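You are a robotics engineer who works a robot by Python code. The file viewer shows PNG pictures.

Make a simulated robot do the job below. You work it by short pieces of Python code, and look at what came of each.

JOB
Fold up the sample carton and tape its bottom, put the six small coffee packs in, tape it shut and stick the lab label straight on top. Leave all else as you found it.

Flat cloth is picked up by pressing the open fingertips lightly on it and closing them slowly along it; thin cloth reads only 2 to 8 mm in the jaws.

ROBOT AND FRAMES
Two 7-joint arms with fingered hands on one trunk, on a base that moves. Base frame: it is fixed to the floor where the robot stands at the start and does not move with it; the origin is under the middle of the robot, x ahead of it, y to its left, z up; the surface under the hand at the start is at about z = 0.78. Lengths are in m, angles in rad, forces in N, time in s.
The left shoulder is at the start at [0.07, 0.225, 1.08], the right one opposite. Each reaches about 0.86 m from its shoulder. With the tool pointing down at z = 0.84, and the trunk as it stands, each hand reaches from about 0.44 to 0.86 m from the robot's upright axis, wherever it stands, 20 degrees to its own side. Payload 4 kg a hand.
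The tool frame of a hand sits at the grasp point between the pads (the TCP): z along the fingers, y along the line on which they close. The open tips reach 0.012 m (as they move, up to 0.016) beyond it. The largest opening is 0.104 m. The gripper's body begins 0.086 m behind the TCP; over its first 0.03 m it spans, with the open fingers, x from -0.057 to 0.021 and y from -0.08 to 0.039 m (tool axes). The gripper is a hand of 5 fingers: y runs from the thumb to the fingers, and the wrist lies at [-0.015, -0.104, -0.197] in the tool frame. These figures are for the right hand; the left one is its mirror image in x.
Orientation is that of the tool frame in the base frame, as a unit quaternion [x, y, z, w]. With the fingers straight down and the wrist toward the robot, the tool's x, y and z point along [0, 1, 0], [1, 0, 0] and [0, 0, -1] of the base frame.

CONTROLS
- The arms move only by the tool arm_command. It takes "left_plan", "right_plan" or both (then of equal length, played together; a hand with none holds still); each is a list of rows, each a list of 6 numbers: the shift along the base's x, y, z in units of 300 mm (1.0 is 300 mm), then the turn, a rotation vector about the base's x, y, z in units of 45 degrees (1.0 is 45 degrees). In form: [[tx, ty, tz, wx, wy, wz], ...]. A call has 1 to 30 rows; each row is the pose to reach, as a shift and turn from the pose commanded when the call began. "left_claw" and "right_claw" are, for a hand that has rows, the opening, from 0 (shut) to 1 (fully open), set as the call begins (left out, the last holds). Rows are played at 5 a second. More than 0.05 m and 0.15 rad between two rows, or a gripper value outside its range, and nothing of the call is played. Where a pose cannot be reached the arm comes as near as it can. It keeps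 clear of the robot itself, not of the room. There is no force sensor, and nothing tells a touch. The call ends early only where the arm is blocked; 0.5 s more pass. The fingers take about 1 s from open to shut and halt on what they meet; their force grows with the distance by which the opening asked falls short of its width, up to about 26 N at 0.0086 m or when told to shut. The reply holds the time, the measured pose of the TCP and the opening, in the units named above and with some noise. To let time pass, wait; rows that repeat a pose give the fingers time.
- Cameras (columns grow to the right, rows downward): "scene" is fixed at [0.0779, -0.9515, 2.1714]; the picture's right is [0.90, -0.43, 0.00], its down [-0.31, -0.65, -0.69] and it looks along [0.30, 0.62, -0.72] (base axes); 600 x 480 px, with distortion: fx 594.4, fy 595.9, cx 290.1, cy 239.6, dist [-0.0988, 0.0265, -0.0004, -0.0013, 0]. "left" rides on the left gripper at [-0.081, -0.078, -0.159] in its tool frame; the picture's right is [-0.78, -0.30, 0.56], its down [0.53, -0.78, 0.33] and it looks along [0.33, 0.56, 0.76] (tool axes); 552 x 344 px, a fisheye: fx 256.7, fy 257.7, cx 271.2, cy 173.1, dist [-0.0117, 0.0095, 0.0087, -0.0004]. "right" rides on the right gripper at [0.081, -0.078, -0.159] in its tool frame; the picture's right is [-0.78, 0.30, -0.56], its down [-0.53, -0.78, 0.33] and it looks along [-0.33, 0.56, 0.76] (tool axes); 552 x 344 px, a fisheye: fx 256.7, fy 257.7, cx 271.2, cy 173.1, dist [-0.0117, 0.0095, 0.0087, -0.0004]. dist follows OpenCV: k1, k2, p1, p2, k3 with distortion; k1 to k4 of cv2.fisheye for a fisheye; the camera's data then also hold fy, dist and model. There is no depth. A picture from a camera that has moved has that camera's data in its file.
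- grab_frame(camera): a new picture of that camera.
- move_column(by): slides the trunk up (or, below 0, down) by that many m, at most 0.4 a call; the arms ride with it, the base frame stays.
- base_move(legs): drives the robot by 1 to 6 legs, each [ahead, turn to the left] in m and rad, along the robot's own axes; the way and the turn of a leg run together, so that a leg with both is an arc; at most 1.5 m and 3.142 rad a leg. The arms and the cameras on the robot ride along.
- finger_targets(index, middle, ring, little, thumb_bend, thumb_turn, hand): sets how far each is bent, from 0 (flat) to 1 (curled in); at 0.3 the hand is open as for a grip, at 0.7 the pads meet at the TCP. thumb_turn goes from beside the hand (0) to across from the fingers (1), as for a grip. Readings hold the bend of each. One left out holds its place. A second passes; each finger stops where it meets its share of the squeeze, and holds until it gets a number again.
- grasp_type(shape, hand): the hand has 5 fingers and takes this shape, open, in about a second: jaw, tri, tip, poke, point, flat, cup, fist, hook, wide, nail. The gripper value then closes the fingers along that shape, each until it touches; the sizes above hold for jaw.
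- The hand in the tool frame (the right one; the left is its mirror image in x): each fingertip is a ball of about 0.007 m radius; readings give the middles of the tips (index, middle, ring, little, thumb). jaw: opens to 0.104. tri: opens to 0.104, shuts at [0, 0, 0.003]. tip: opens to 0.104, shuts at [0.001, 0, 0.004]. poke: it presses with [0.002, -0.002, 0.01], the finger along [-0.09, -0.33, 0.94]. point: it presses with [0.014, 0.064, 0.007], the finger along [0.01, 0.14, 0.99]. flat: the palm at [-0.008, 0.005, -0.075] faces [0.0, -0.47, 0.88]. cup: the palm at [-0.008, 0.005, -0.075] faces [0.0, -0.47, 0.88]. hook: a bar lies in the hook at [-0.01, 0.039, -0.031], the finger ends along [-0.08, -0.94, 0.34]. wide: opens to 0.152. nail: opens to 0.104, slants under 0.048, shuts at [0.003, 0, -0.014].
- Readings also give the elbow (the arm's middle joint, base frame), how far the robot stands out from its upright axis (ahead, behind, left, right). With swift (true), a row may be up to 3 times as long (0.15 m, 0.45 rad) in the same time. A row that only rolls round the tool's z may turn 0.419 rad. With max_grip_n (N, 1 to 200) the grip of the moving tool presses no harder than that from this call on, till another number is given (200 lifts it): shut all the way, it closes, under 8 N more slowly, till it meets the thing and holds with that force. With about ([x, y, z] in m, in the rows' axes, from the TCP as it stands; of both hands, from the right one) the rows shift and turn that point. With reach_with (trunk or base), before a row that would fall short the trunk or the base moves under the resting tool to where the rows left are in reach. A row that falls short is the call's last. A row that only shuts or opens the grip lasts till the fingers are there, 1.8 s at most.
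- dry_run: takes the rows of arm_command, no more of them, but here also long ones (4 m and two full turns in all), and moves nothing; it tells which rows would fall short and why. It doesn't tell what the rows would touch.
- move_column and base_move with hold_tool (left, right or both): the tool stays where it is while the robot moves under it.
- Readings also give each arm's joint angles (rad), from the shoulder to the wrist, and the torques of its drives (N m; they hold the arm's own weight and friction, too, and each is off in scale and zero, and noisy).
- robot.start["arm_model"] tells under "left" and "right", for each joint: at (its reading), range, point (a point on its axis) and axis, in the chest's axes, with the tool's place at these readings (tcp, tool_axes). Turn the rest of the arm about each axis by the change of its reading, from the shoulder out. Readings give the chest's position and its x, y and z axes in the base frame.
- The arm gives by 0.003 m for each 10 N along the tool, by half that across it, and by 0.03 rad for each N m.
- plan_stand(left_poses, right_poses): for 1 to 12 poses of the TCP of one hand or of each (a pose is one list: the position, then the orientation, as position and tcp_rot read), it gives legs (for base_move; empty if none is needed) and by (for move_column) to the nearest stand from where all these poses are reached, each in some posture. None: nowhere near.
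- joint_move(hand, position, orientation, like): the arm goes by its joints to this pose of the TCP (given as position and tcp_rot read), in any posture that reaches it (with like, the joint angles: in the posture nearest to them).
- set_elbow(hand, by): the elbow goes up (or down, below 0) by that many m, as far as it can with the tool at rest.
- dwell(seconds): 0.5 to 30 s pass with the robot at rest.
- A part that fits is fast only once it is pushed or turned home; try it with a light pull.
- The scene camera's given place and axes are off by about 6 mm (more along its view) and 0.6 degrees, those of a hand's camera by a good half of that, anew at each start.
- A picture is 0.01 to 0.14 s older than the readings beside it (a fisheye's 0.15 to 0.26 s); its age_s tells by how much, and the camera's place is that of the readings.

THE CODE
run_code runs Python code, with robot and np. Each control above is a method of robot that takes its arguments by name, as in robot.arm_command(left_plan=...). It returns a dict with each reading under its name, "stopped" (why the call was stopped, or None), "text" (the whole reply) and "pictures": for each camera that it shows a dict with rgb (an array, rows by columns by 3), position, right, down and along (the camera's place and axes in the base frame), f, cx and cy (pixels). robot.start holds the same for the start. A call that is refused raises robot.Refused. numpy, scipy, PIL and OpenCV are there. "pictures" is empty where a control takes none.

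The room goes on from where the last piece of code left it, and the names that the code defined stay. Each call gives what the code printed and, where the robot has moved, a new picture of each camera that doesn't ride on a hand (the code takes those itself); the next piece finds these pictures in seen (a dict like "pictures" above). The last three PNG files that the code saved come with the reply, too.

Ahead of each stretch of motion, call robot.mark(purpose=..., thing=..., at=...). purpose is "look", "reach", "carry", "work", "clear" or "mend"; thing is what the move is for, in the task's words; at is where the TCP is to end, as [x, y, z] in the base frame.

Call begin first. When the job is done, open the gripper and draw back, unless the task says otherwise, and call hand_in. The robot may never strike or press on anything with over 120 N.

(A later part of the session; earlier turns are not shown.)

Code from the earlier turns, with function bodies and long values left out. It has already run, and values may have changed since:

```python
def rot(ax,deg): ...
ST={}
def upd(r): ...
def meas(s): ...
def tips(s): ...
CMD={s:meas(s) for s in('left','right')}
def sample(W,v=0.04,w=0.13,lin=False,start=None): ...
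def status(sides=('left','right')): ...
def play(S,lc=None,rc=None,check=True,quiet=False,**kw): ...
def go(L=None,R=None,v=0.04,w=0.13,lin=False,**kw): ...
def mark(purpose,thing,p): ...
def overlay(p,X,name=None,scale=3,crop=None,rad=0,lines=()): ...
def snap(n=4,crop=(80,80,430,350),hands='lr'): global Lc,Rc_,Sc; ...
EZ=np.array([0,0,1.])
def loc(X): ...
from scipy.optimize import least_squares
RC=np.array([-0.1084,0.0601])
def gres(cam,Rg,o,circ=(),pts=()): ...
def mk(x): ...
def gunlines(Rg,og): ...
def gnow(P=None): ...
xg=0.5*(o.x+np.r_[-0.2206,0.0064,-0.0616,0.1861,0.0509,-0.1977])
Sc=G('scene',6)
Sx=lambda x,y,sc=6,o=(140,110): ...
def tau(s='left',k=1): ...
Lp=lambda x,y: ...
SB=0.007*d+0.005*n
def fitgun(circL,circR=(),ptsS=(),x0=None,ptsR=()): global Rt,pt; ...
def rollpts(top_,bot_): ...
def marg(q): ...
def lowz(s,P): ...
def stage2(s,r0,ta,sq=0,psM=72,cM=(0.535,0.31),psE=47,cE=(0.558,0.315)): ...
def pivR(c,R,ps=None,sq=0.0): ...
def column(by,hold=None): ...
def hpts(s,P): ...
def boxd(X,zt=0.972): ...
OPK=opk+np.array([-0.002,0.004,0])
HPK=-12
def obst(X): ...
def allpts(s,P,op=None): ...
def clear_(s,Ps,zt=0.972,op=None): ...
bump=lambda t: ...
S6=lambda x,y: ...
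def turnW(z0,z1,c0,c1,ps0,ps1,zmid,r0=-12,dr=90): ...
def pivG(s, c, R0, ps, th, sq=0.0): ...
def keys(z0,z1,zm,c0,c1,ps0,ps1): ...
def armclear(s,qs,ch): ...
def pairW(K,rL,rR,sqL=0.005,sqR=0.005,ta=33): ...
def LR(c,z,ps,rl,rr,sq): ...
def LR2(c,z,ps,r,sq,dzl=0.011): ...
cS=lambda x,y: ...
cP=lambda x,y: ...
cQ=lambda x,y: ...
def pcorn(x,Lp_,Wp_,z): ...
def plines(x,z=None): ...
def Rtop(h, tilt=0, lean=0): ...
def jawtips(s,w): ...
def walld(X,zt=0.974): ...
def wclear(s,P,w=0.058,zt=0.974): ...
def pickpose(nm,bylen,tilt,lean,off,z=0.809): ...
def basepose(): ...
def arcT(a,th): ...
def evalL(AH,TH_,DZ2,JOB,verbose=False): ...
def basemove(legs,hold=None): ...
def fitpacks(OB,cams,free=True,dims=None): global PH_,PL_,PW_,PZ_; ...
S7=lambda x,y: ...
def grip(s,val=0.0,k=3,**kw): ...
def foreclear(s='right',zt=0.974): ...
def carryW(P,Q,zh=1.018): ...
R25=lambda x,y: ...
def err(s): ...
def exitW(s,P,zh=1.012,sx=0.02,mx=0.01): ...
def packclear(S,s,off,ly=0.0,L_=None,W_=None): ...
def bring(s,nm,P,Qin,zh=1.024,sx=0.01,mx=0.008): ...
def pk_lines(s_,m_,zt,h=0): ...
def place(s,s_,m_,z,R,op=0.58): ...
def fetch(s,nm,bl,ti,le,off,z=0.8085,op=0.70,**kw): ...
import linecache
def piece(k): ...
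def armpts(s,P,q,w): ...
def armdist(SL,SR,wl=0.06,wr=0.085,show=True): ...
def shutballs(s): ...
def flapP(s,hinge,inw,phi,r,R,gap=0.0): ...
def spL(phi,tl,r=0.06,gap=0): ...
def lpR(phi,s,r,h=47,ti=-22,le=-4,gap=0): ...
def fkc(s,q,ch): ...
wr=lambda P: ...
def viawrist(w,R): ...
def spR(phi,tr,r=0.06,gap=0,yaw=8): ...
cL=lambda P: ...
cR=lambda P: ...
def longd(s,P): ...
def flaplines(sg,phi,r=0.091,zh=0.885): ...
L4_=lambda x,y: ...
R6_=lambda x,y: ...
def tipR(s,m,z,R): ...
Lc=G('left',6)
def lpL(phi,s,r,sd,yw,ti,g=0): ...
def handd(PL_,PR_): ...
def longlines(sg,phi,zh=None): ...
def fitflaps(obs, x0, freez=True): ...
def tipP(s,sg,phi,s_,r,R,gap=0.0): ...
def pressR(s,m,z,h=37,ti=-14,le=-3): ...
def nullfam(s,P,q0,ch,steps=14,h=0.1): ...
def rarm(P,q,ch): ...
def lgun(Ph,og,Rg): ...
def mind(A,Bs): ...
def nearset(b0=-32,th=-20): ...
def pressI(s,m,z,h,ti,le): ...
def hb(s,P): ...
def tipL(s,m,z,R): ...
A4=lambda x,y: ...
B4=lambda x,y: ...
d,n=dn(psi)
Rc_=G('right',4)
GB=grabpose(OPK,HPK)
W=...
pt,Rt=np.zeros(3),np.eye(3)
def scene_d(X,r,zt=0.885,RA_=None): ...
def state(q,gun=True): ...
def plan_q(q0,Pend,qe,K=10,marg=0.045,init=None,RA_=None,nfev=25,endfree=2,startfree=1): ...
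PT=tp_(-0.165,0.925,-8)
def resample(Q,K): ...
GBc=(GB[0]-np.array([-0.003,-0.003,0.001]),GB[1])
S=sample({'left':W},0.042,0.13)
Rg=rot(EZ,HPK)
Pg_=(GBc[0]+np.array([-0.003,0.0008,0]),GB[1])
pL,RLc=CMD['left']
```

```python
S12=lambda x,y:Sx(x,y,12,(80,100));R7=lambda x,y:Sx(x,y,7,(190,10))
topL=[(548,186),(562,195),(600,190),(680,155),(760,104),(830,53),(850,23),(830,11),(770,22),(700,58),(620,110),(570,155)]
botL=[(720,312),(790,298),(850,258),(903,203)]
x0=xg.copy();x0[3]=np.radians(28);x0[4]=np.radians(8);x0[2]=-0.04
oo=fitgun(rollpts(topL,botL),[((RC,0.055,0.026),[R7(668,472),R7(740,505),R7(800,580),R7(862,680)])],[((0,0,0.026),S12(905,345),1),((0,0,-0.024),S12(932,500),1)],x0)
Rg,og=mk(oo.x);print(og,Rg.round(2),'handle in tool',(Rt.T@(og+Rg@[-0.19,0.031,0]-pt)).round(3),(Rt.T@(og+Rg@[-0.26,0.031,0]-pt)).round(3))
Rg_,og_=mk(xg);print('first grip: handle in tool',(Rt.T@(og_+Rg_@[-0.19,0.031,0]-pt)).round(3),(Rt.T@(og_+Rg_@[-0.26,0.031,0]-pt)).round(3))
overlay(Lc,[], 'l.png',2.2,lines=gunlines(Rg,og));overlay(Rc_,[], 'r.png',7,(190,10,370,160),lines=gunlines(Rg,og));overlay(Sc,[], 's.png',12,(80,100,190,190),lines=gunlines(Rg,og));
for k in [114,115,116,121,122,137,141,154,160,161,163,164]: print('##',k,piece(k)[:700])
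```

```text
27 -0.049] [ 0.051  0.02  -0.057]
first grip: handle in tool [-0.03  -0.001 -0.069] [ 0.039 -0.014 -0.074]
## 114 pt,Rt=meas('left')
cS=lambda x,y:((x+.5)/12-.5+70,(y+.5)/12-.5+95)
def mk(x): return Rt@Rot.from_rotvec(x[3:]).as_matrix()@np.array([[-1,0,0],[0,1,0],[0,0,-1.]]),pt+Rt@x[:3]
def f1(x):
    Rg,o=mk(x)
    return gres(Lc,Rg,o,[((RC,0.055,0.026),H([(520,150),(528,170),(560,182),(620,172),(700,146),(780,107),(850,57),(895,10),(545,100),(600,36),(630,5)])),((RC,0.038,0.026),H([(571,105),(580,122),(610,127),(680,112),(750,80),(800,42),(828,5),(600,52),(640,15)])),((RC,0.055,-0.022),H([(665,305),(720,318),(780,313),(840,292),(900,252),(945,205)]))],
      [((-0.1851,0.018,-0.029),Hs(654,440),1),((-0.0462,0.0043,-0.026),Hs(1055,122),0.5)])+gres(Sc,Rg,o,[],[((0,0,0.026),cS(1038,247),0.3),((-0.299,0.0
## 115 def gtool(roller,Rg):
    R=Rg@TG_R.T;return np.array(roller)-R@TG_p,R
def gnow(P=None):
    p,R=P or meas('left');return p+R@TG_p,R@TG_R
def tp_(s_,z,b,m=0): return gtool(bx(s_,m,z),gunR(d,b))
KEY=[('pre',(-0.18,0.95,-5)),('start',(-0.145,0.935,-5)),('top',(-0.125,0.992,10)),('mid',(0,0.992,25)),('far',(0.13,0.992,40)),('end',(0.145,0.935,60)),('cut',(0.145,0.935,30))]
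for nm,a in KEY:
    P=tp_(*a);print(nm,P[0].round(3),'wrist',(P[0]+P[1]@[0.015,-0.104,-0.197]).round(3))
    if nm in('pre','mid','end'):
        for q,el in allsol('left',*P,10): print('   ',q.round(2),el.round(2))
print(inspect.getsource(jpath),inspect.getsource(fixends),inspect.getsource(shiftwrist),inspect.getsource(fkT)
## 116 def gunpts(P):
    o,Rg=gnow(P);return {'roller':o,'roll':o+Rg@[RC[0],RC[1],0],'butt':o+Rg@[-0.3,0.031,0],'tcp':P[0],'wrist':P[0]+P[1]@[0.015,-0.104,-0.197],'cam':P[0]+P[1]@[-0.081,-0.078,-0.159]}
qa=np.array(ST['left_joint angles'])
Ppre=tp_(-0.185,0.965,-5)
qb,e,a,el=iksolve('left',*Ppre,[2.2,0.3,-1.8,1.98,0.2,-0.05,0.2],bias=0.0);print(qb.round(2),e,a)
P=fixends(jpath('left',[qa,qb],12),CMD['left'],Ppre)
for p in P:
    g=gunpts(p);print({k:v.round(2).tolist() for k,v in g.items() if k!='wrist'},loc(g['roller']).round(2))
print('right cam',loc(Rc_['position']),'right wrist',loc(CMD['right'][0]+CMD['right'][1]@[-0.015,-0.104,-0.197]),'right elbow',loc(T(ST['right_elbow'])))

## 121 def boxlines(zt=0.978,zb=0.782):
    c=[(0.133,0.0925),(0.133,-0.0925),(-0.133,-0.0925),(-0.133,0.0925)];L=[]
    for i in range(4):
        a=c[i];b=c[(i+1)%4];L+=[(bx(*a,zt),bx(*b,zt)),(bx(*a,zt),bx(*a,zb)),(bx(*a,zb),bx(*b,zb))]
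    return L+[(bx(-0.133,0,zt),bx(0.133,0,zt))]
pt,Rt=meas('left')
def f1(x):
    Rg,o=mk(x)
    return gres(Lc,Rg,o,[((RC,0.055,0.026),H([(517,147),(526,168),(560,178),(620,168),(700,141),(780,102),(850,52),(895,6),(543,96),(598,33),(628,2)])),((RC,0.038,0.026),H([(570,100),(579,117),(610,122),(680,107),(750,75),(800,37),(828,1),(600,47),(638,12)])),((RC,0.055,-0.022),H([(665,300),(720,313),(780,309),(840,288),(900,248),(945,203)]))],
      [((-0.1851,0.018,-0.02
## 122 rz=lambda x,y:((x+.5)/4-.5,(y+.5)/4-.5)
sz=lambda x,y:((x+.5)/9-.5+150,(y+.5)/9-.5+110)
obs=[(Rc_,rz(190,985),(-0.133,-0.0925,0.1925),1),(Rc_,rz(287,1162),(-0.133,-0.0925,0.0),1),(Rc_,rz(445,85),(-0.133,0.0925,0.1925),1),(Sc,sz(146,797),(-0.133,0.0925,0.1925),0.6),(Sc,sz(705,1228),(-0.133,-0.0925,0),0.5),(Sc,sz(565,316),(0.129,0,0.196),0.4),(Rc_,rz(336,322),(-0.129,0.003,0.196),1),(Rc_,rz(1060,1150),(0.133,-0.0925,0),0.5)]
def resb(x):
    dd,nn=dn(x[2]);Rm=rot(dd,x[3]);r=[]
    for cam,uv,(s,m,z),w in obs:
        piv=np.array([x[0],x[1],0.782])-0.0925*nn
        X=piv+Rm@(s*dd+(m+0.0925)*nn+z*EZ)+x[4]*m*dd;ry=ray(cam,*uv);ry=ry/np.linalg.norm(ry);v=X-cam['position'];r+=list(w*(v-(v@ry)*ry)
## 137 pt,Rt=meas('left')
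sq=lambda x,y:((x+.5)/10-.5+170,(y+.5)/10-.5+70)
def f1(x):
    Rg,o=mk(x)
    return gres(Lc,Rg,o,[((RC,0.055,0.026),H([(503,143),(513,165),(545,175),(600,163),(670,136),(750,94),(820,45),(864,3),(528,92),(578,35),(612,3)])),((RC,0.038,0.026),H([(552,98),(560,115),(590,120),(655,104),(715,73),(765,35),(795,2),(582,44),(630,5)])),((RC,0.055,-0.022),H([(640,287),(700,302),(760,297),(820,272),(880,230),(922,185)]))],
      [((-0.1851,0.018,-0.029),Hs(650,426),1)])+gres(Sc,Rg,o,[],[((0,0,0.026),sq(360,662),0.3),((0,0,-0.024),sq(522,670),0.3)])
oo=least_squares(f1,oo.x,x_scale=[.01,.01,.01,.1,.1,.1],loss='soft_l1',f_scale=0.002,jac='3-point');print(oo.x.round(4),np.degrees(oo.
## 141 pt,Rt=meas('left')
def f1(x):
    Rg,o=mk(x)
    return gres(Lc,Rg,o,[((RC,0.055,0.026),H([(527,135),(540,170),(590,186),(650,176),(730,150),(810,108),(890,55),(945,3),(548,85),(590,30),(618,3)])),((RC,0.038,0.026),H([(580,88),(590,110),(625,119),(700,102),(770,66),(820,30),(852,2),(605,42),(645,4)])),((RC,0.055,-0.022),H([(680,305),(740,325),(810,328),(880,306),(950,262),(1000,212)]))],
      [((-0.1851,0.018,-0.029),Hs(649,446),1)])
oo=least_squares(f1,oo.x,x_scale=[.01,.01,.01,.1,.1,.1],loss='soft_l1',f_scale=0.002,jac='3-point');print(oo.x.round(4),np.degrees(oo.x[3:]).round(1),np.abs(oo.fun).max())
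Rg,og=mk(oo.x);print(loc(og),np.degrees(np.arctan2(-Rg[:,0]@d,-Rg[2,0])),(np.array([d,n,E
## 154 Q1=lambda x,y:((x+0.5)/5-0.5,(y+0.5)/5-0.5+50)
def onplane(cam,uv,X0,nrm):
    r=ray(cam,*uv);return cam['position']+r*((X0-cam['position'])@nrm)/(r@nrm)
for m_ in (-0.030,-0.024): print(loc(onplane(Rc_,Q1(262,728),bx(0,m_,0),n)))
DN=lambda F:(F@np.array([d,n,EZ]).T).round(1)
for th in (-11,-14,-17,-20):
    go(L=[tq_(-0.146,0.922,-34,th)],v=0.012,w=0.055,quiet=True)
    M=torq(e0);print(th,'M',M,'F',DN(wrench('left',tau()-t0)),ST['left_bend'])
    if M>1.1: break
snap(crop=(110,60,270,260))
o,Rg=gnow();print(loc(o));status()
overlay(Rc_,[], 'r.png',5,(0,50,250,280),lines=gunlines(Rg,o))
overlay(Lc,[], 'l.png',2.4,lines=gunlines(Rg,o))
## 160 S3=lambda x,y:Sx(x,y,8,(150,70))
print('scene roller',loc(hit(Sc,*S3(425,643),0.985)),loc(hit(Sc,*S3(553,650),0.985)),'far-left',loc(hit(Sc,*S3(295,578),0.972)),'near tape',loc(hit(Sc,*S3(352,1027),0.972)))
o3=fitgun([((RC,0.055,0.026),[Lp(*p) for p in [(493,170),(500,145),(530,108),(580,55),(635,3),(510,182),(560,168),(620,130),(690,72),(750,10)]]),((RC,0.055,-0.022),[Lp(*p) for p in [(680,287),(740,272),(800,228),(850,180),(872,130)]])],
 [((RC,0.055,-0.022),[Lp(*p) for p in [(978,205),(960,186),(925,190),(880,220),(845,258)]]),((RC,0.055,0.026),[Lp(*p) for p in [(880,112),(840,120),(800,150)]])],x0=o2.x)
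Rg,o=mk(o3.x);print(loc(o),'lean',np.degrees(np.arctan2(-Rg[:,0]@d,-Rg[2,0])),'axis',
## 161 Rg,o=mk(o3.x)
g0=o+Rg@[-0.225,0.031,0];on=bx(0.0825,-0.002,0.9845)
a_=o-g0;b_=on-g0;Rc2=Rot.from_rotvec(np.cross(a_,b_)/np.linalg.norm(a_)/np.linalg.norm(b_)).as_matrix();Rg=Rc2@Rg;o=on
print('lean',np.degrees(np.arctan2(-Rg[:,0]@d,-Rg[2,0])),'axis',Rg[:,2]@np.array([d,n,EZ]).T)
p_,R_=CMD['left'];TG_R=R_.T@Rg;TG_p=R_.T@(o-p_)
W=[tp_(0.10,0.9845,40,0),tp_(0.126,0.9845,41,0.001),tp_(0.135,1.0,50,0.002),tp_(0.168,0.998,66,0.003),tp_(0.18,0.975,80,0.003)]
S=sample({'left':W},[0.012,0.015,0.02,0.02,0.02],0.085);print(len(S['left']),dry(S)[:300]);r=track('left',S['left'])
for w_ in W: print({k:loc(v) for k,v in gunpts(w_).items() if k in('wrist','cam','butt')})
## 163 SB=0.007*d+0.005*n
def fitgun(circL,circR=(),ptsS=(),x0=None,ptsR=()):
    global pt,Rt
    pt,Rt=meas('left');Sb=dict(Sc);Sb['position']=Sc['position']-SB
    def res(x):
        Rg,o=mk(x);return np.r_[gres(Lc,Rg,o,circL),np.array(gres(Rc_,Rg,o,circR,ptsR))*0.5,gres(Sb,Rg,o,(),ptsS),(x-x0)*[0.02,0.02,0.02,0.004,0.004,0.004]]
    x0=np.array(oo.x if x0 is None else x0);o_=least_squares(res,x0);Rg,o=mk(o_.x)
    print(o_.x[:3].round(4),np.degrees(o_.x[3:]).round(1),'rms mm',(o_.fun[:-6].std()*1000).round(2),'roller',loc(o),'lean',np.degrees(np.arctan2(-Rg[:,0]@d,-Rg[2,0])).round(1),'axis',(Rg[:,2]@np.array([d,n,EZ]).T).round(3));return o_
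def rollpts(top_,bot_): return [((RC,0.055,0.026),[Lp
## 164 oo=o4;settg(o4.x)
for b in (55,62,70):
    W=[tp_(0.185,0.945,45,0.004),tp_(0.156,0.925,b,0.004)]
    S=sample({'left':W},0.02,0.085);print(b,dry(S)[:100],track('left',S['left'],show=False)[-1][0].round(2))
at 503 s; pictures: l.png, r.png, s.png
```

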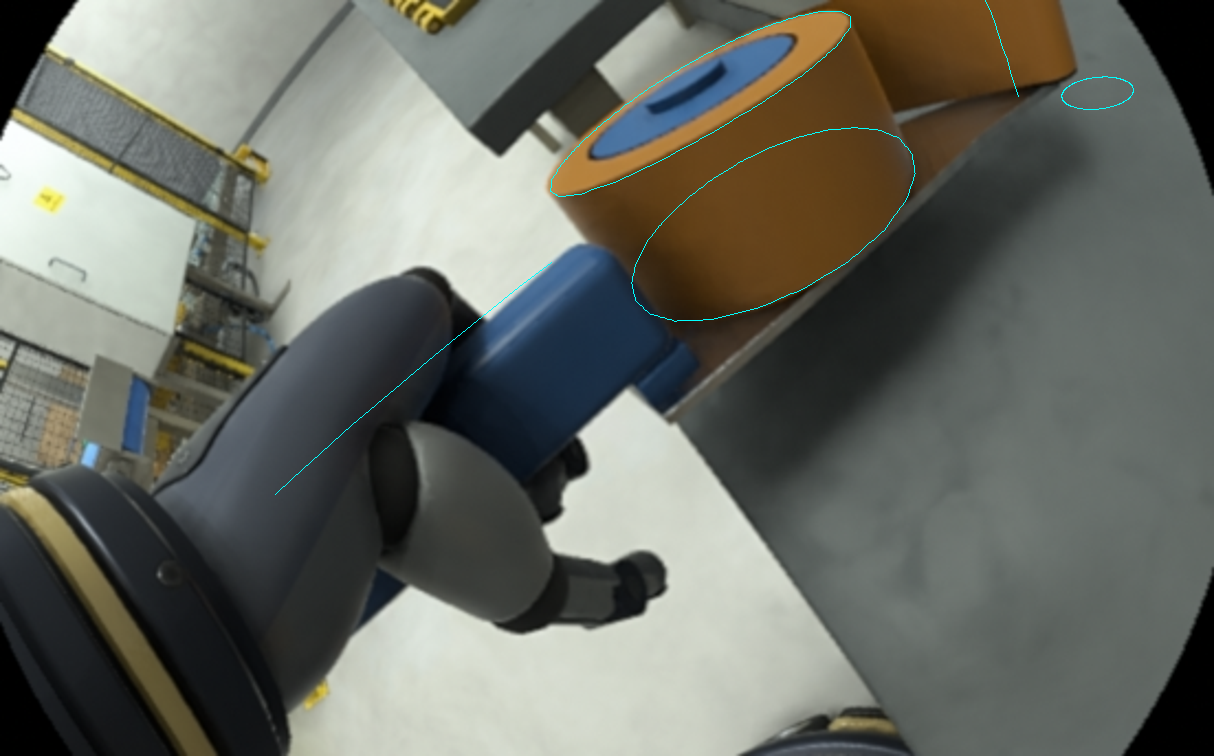

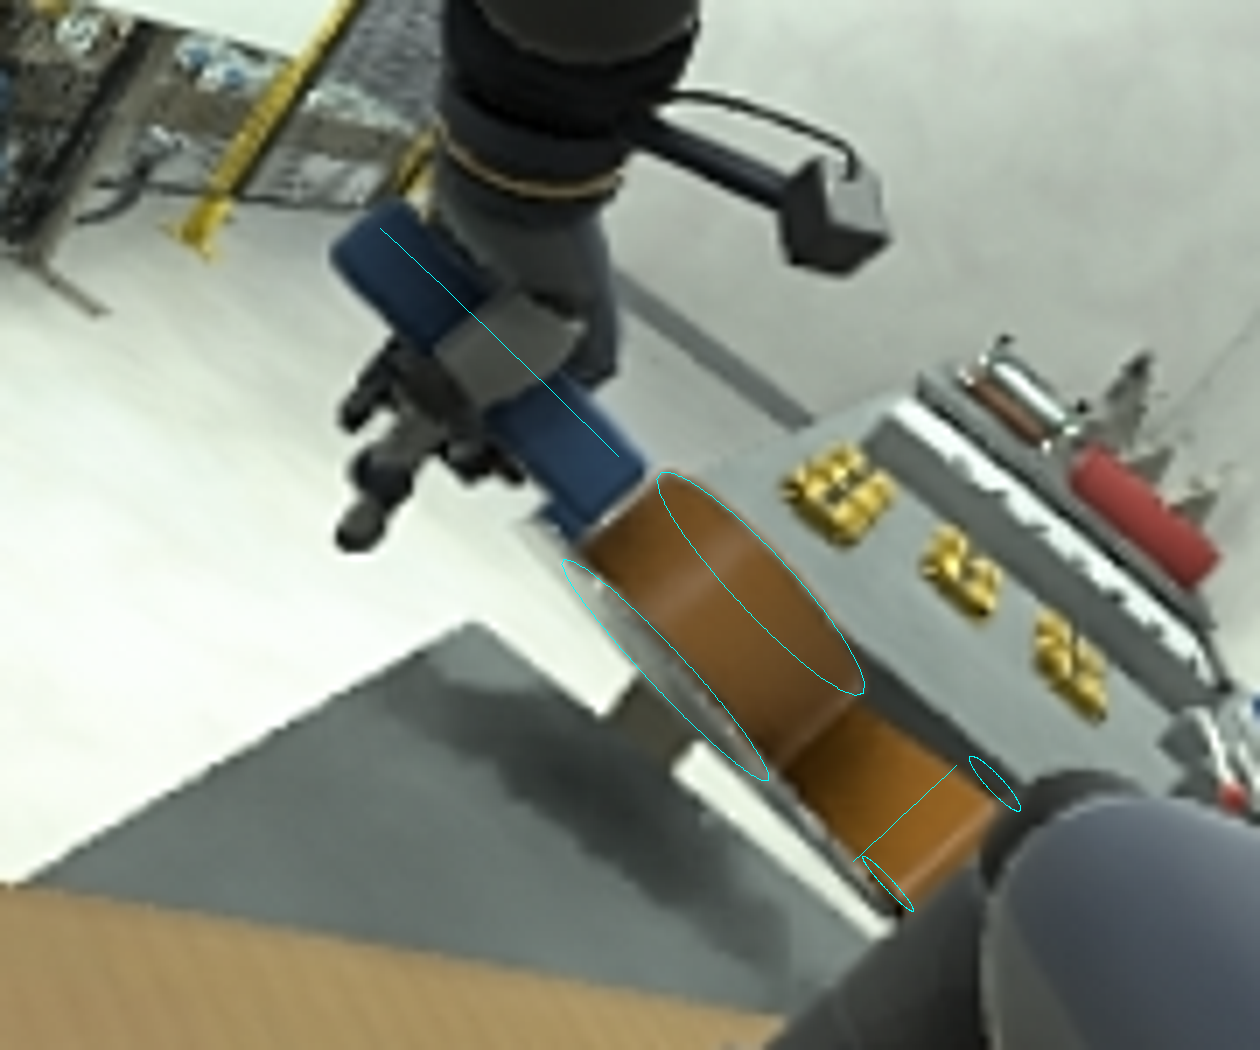

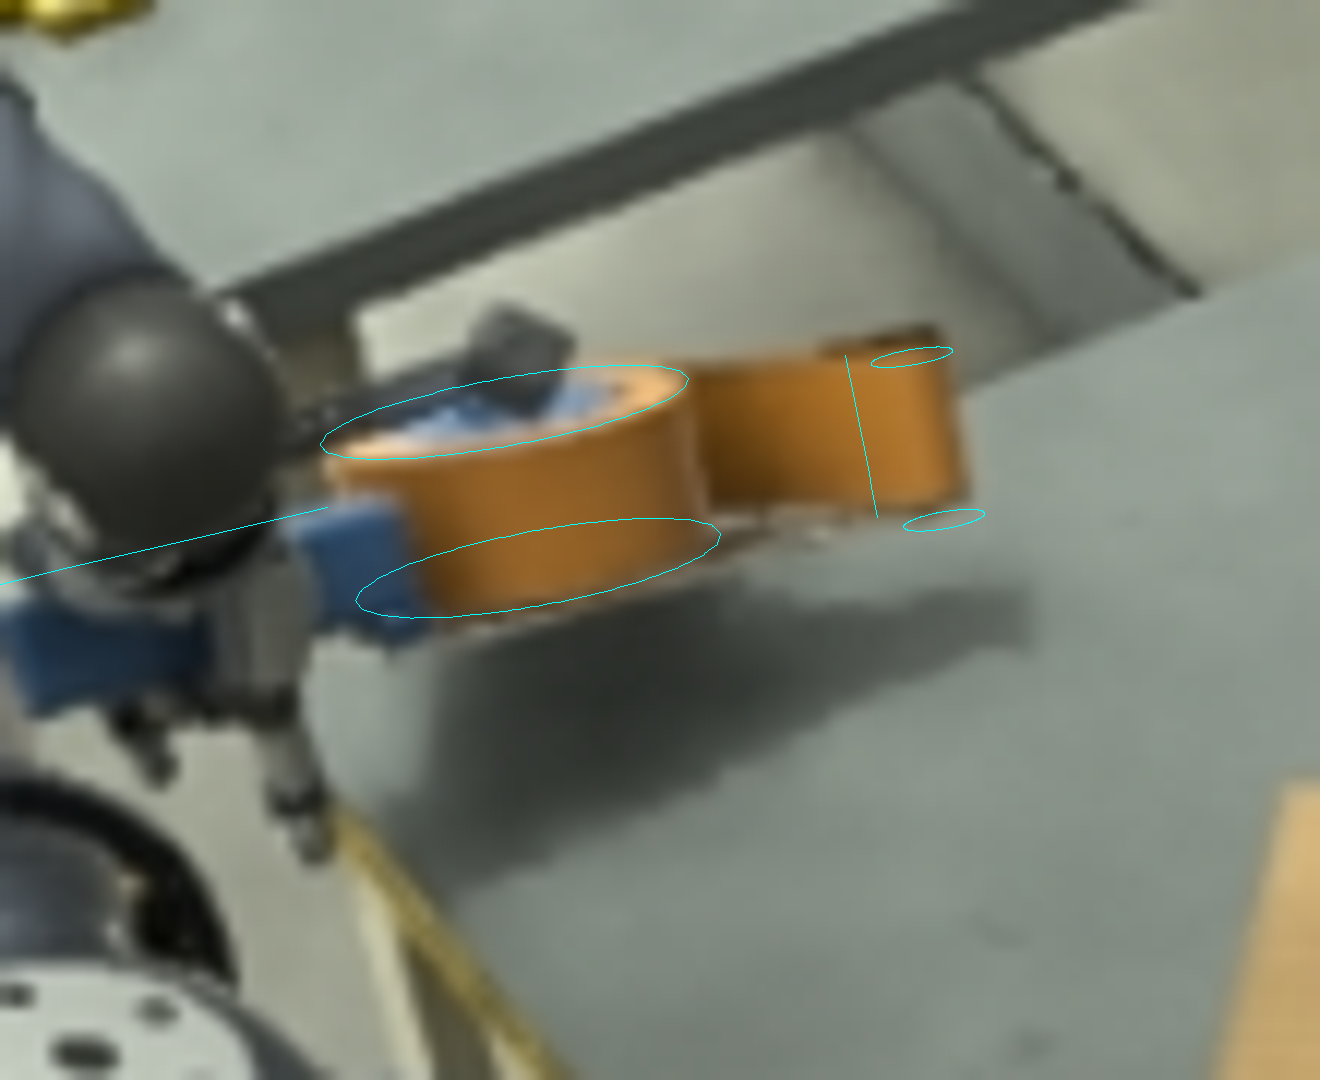

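```python
import inspect
ks=[k for k in range(1,400) if linecache.getlines('code%d'%k)];print(ks[-5:])
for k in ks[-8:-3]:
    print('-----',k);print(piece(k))
snap(crop=(60,40,380,300),hands='lr')
```

```text
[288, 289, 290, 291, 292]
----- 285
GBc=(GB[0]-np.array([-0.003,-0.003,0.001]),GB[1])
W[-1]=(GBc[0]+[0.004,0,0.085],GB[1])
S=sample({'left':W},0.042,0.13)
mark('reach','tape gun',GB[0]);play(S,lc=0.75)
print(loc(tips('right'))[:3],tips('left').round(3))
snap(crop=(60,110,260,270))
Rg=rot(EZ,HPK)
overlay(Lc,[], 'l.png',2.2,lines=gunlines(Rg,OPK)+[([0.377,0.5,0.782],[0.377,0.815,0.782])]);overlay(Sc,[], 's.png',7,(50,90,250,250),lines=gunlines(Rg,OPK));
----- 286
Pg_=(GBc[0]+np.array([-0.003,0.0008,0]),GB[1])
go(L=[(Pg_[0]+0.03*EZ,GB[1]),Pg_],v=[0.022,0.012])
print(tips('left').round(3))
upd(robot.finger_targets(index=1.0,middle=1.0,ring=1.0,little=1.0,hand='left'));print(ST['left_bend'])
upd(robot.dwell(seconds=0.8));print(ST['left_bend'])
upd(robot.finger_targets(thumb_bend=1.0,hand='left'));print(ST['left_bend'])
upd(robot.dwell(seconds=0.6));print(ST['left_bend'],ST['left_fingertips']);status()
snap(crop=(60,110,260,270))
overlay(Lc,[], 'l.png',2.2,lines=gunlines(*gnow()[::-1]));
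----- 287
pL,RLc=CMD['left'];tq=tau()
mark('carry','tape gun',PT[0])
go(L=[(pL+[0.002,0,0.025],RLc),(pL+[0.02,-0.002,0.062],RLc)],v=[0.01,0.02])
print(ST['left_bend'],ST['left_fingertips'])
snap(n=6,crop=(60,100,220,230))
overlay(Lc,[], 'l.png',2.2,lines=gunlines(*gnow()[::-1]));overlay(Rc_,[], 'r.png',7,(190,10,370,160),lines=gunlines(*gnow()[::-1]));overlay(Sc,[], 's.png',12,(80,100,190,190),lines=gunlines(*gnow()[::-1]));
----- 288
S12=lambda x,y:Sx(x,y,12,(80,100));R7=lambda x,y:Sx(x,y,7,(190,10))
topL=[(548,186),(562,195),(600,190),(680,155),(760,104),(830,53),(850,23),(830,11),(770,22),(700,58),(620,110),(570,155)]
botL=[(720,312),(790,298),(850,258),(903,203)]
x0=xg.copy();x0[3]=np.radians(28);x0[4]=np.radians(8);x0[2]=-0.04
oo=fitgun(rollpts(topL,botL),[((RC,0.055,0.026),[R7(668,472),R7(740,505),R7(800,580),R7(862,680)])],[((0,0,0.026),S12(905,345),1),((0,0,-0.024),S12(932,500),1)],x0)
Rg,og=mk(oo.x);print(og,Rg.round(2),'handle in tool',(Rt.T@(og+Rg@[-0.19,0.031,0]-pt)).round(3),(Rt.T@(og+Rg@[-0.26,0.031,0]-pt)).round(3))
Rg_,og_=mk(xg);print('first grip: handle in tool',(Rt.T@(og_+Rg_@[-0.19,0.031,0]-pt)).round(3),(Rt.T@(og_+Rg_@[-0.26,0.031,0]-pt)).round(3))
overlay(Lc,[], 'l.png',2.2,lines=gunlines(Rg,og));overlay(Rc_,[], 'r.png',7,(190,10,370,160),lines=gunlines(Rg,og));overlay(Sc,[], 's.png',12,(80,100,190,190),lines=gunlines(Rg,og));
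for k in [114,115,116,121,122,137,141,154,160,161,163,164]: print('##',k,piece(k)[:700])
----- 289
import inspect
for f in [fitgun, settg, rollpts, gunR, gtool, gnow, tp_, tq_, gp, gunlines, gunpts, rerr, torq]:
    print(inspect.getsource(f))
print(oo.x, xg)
at 503 s; pictures: l.png, r.png, s.png
```

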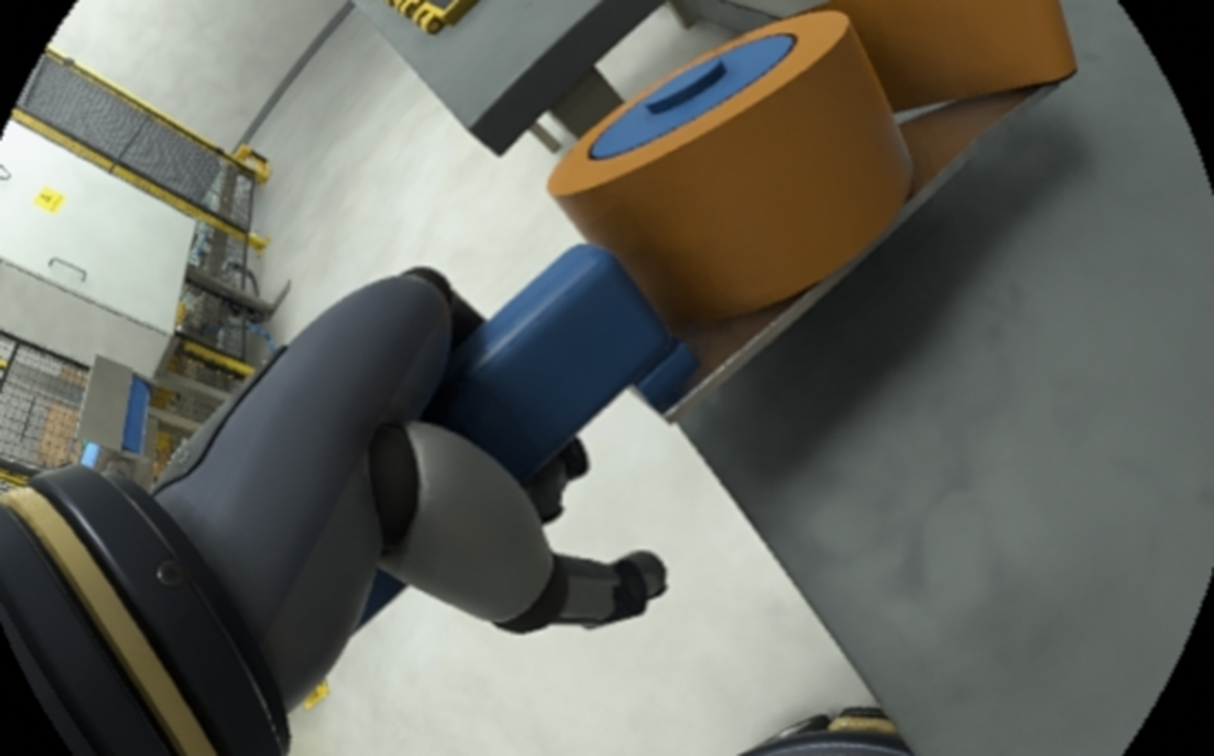

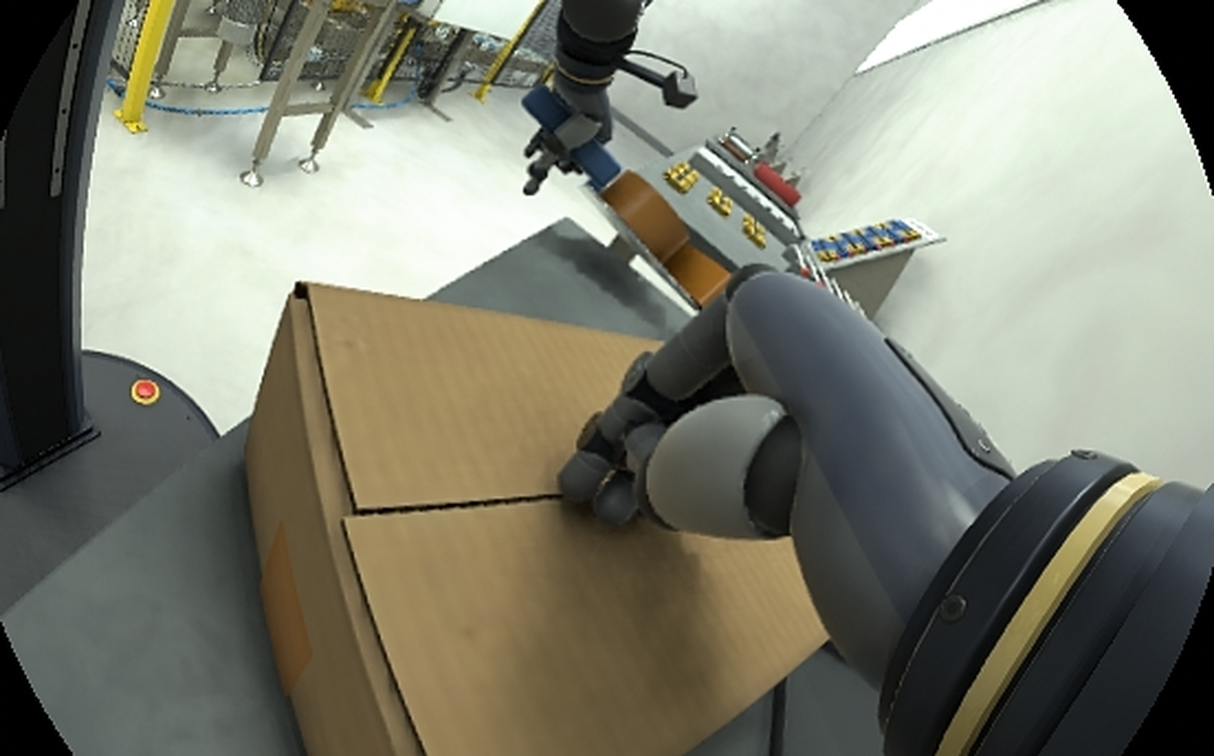

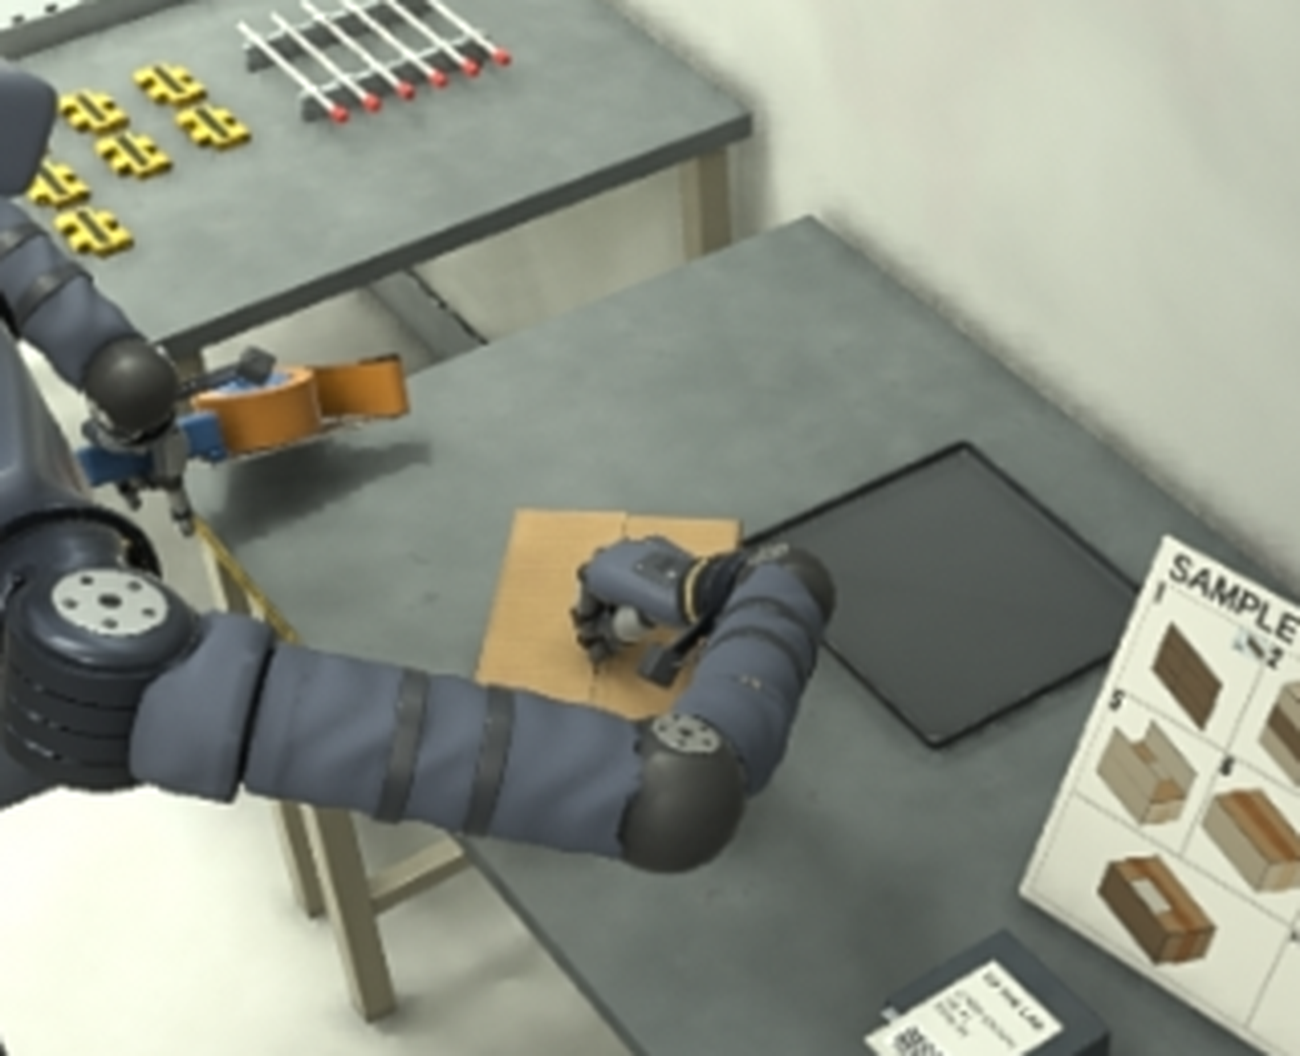

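```python
snap(n=8,crop=(70,105,180,180))
Rg,og=mk(oo.x)
overlay(Lc,[og+Rg@[-0.1851,0.018,-0.029]], 'l.png',2.2,lines=gunlines(Rg,og));overlay(Rc_,[og+Rg@[-0.1851,0.018,-0.029]], 'r.png',8,(220,20,370,160),lines=gunlines(Rg,og));overlay(Sc,[og+Rg@[-0.1851,0.018,-0.029]], 's.png',12,(70,105,180,180),lines=gunlines(Rg,og));
print(RC,SB)
import re
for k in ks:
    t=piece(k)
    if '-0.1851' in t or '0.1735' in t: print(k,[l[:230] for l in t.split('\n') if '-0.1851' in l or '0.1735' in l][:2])
```

```text
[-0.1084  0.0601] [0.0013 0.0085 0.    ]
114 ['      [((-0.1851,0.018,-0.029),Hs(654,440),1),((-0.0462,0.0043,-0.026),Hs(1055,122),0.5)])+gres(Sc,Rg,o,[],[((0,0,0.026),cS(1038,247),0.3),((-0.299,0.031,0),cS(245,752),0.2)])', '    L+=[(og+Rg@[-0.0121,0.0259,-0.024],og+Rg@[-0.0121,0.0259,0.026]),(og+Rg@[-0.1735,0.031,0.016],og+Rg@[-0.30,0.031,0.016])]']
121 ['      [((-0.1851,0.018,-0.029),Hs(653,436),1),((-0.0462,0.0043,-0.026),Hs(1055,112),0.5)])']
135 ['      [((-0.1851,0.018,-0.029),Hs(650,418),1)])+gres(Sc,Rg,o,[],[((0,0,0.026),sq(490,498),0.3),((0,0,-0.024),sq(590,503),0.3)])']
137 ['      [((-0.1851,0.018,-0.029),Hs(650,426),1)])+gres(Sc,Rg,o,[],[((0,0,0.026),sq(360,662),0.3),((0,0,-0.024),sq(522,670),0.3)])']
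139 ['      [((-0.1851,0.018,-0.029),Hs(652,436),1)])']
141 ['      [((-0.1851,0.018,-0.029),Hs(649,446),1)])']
at 503 s; pictures: l.png, r.png, s.png
```

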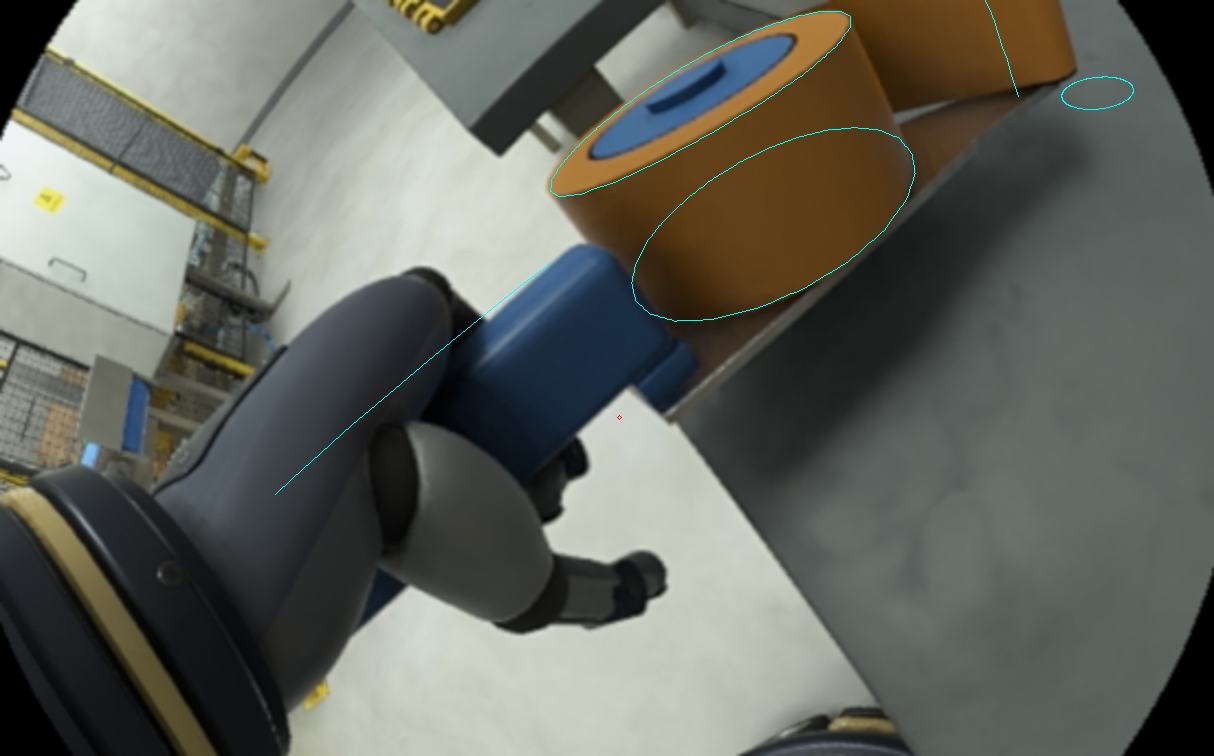

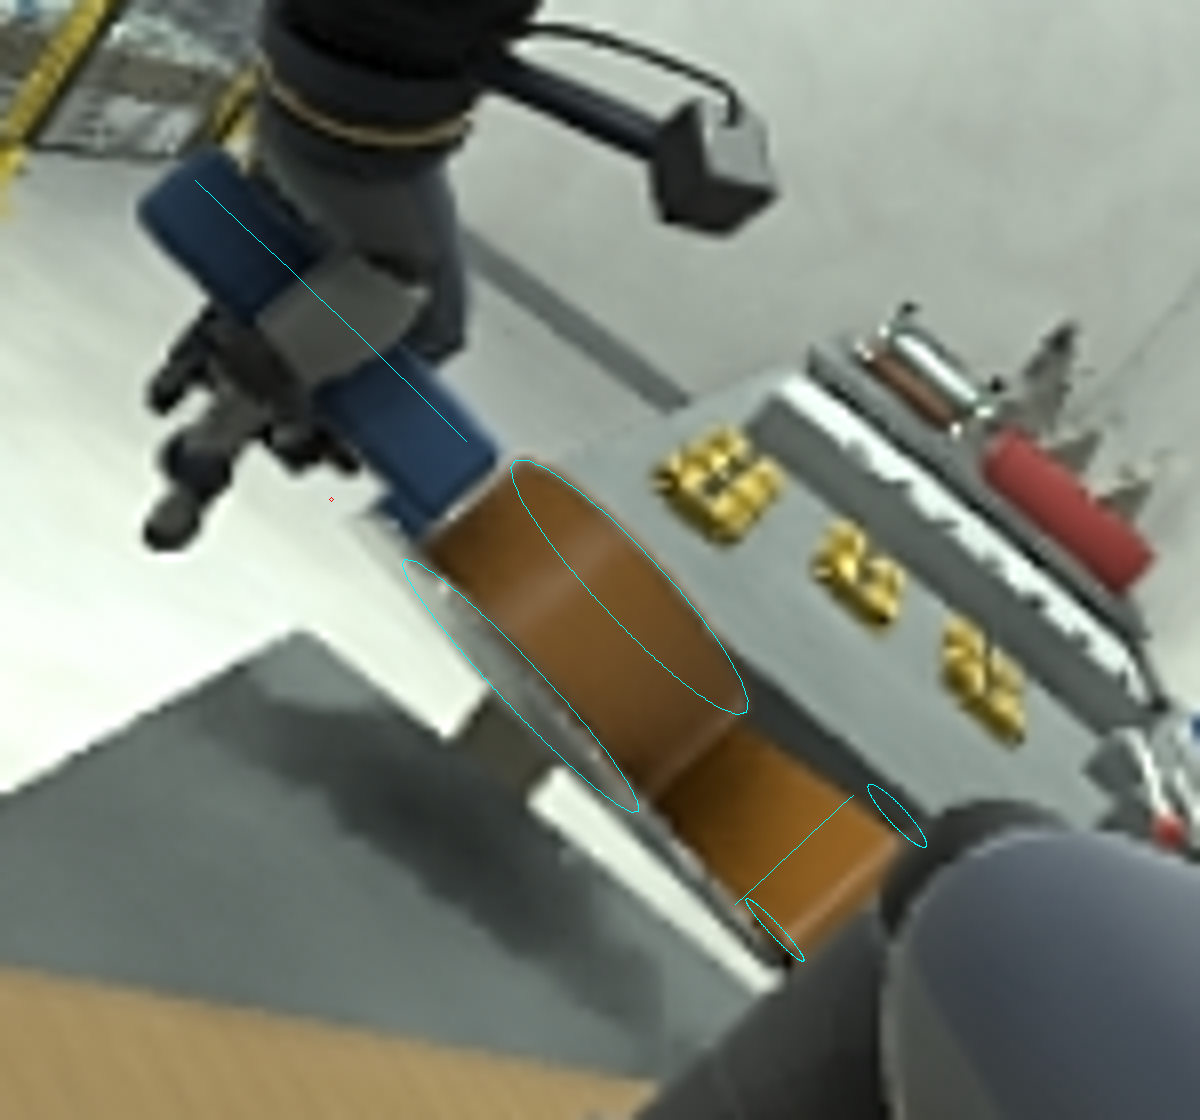

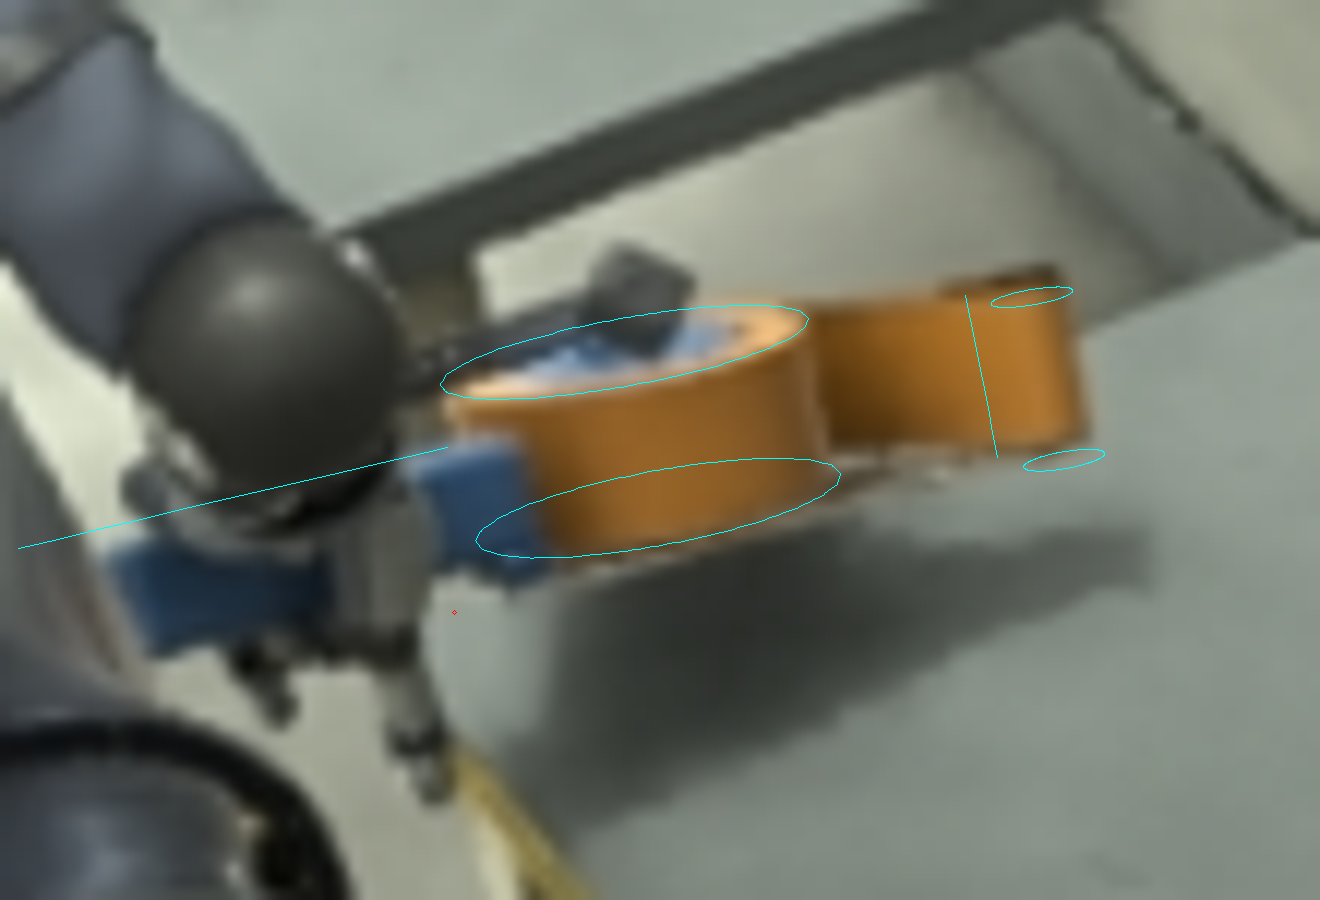

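```python
def fitgun2(circL,ptsL=(),circR=(),ptsR=(),ptsS=(),x0=None,circS=()):
    global pt,Rt
    pt,Rt=meas('left');Sb=dict(Sc);Sb['position']=Sc['position']-SB
    def res(x):
        Rg,o=mk(x);return np.r_[gres(Lc,Rg,o,circL,ptsL),np.array(gres(Rc_,Rg,o,circR,ptsR))*0.5,np.array(gres(Sb,Rg,o,circS,ptsS))*0.5,(x-x0)*[0.02,0.02,0.02,0.004,0.004,0.004]]
    x0=np.array(oo.x if x0 is None else x0);o_=least_squares(res,x0);Rg,o=mk(o_.x)
    print(o_.x[:3].round(4),np.degrees(o_.x[3:]).round(1),'rms mm',(o_.fun[:-6].std()*1000).round(2),'roller',loc(o),'lean',np.degrees(np.arctan2(-Rg[:,0]@d,-Rg[2,0])).round(1),'axis',(Rg[:,2]@np.array([d,n,EZ]).T).round(3));return o_
R8=lambda x,y:Sx(x,y,8,(220,20));S12=lambda x,y:Sx(x,y,12,(70,105))
PC=(-0.1851,0.018,-0.029)
oo=fitgun2(rollpts(topL,botL),[(PC,Lp(672,420),1)],ptsR=[(PC,R8(356,518),1)],ptsS=[((0,0,0.026),S12(1020,275),0.6),((-0.299,0.031,0),S12(135,605),0.6)])
Rg,og=mk(oo.x);print(og,Rg.round(2),'handle in tool',(Rt.T@(og+Rg@[-0.19,0.031,0]-pt)).round(3),(Rt.T@(og+Rg@[-0.26,0.031,0]-pt)).round(3))
Rg_,og_=mk(xg);print('first grip: handle in tool',(Rt.T@(og_+Rg_@[-0.19,0.031,0]-pt)).round(3),(Rt.T@(og_+Rg_@[-0.26,0.031,0]-pt)).round(3))
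overlay(Lc,[og+Rg@PC], 'l.png',2.2,lines=gunlines(Rg,og));overlay(Rc_,[og+Rg@PC], 'r.png',8,(220,20,370,160),lines=gunlines(Rg,og));overlay(Sc,[og+Rg@PC], 's.png',12,(70,105,180,180),lines=gunlines(Rg,og));
print(ST['left_bend'],ST['left_fingertips'])
```

```text
[-0.2178  0.0462 -0.0244] [ 22.8   8.5 -21.5] rms mm 0.66 roller [0.341  0.2407 0.8501] lean -73.7 axis [0.393 0.141 0.909]
[0.5752 0.7243 0.8501] [[ 0.97 -0.21  0.14]
 [ 0.14  0.91  0.39]
 [-0.21 -0.36  0.91]] handle in tool [-0.031  0.011 -0.054] [ 0.034 -0.012 -0.069]
first grip: handle in tool [-0.03  -0.001 -0.069] [ 0.039 -0.014 -0.074]
[0.91, 0.93, 0.92, 0.79, 0.42, 1.0] [[-0.0032, -0.0152, -0.0405], [0.0106, -0.0184, -0.044], [0.0238, -0.0193, -0.0479], [0.0329, -0.0168, -0.0212], [-0.0039, -0.0341, 0.0033]]
at 503 s; pictures: l.png, r.png, s.png
```

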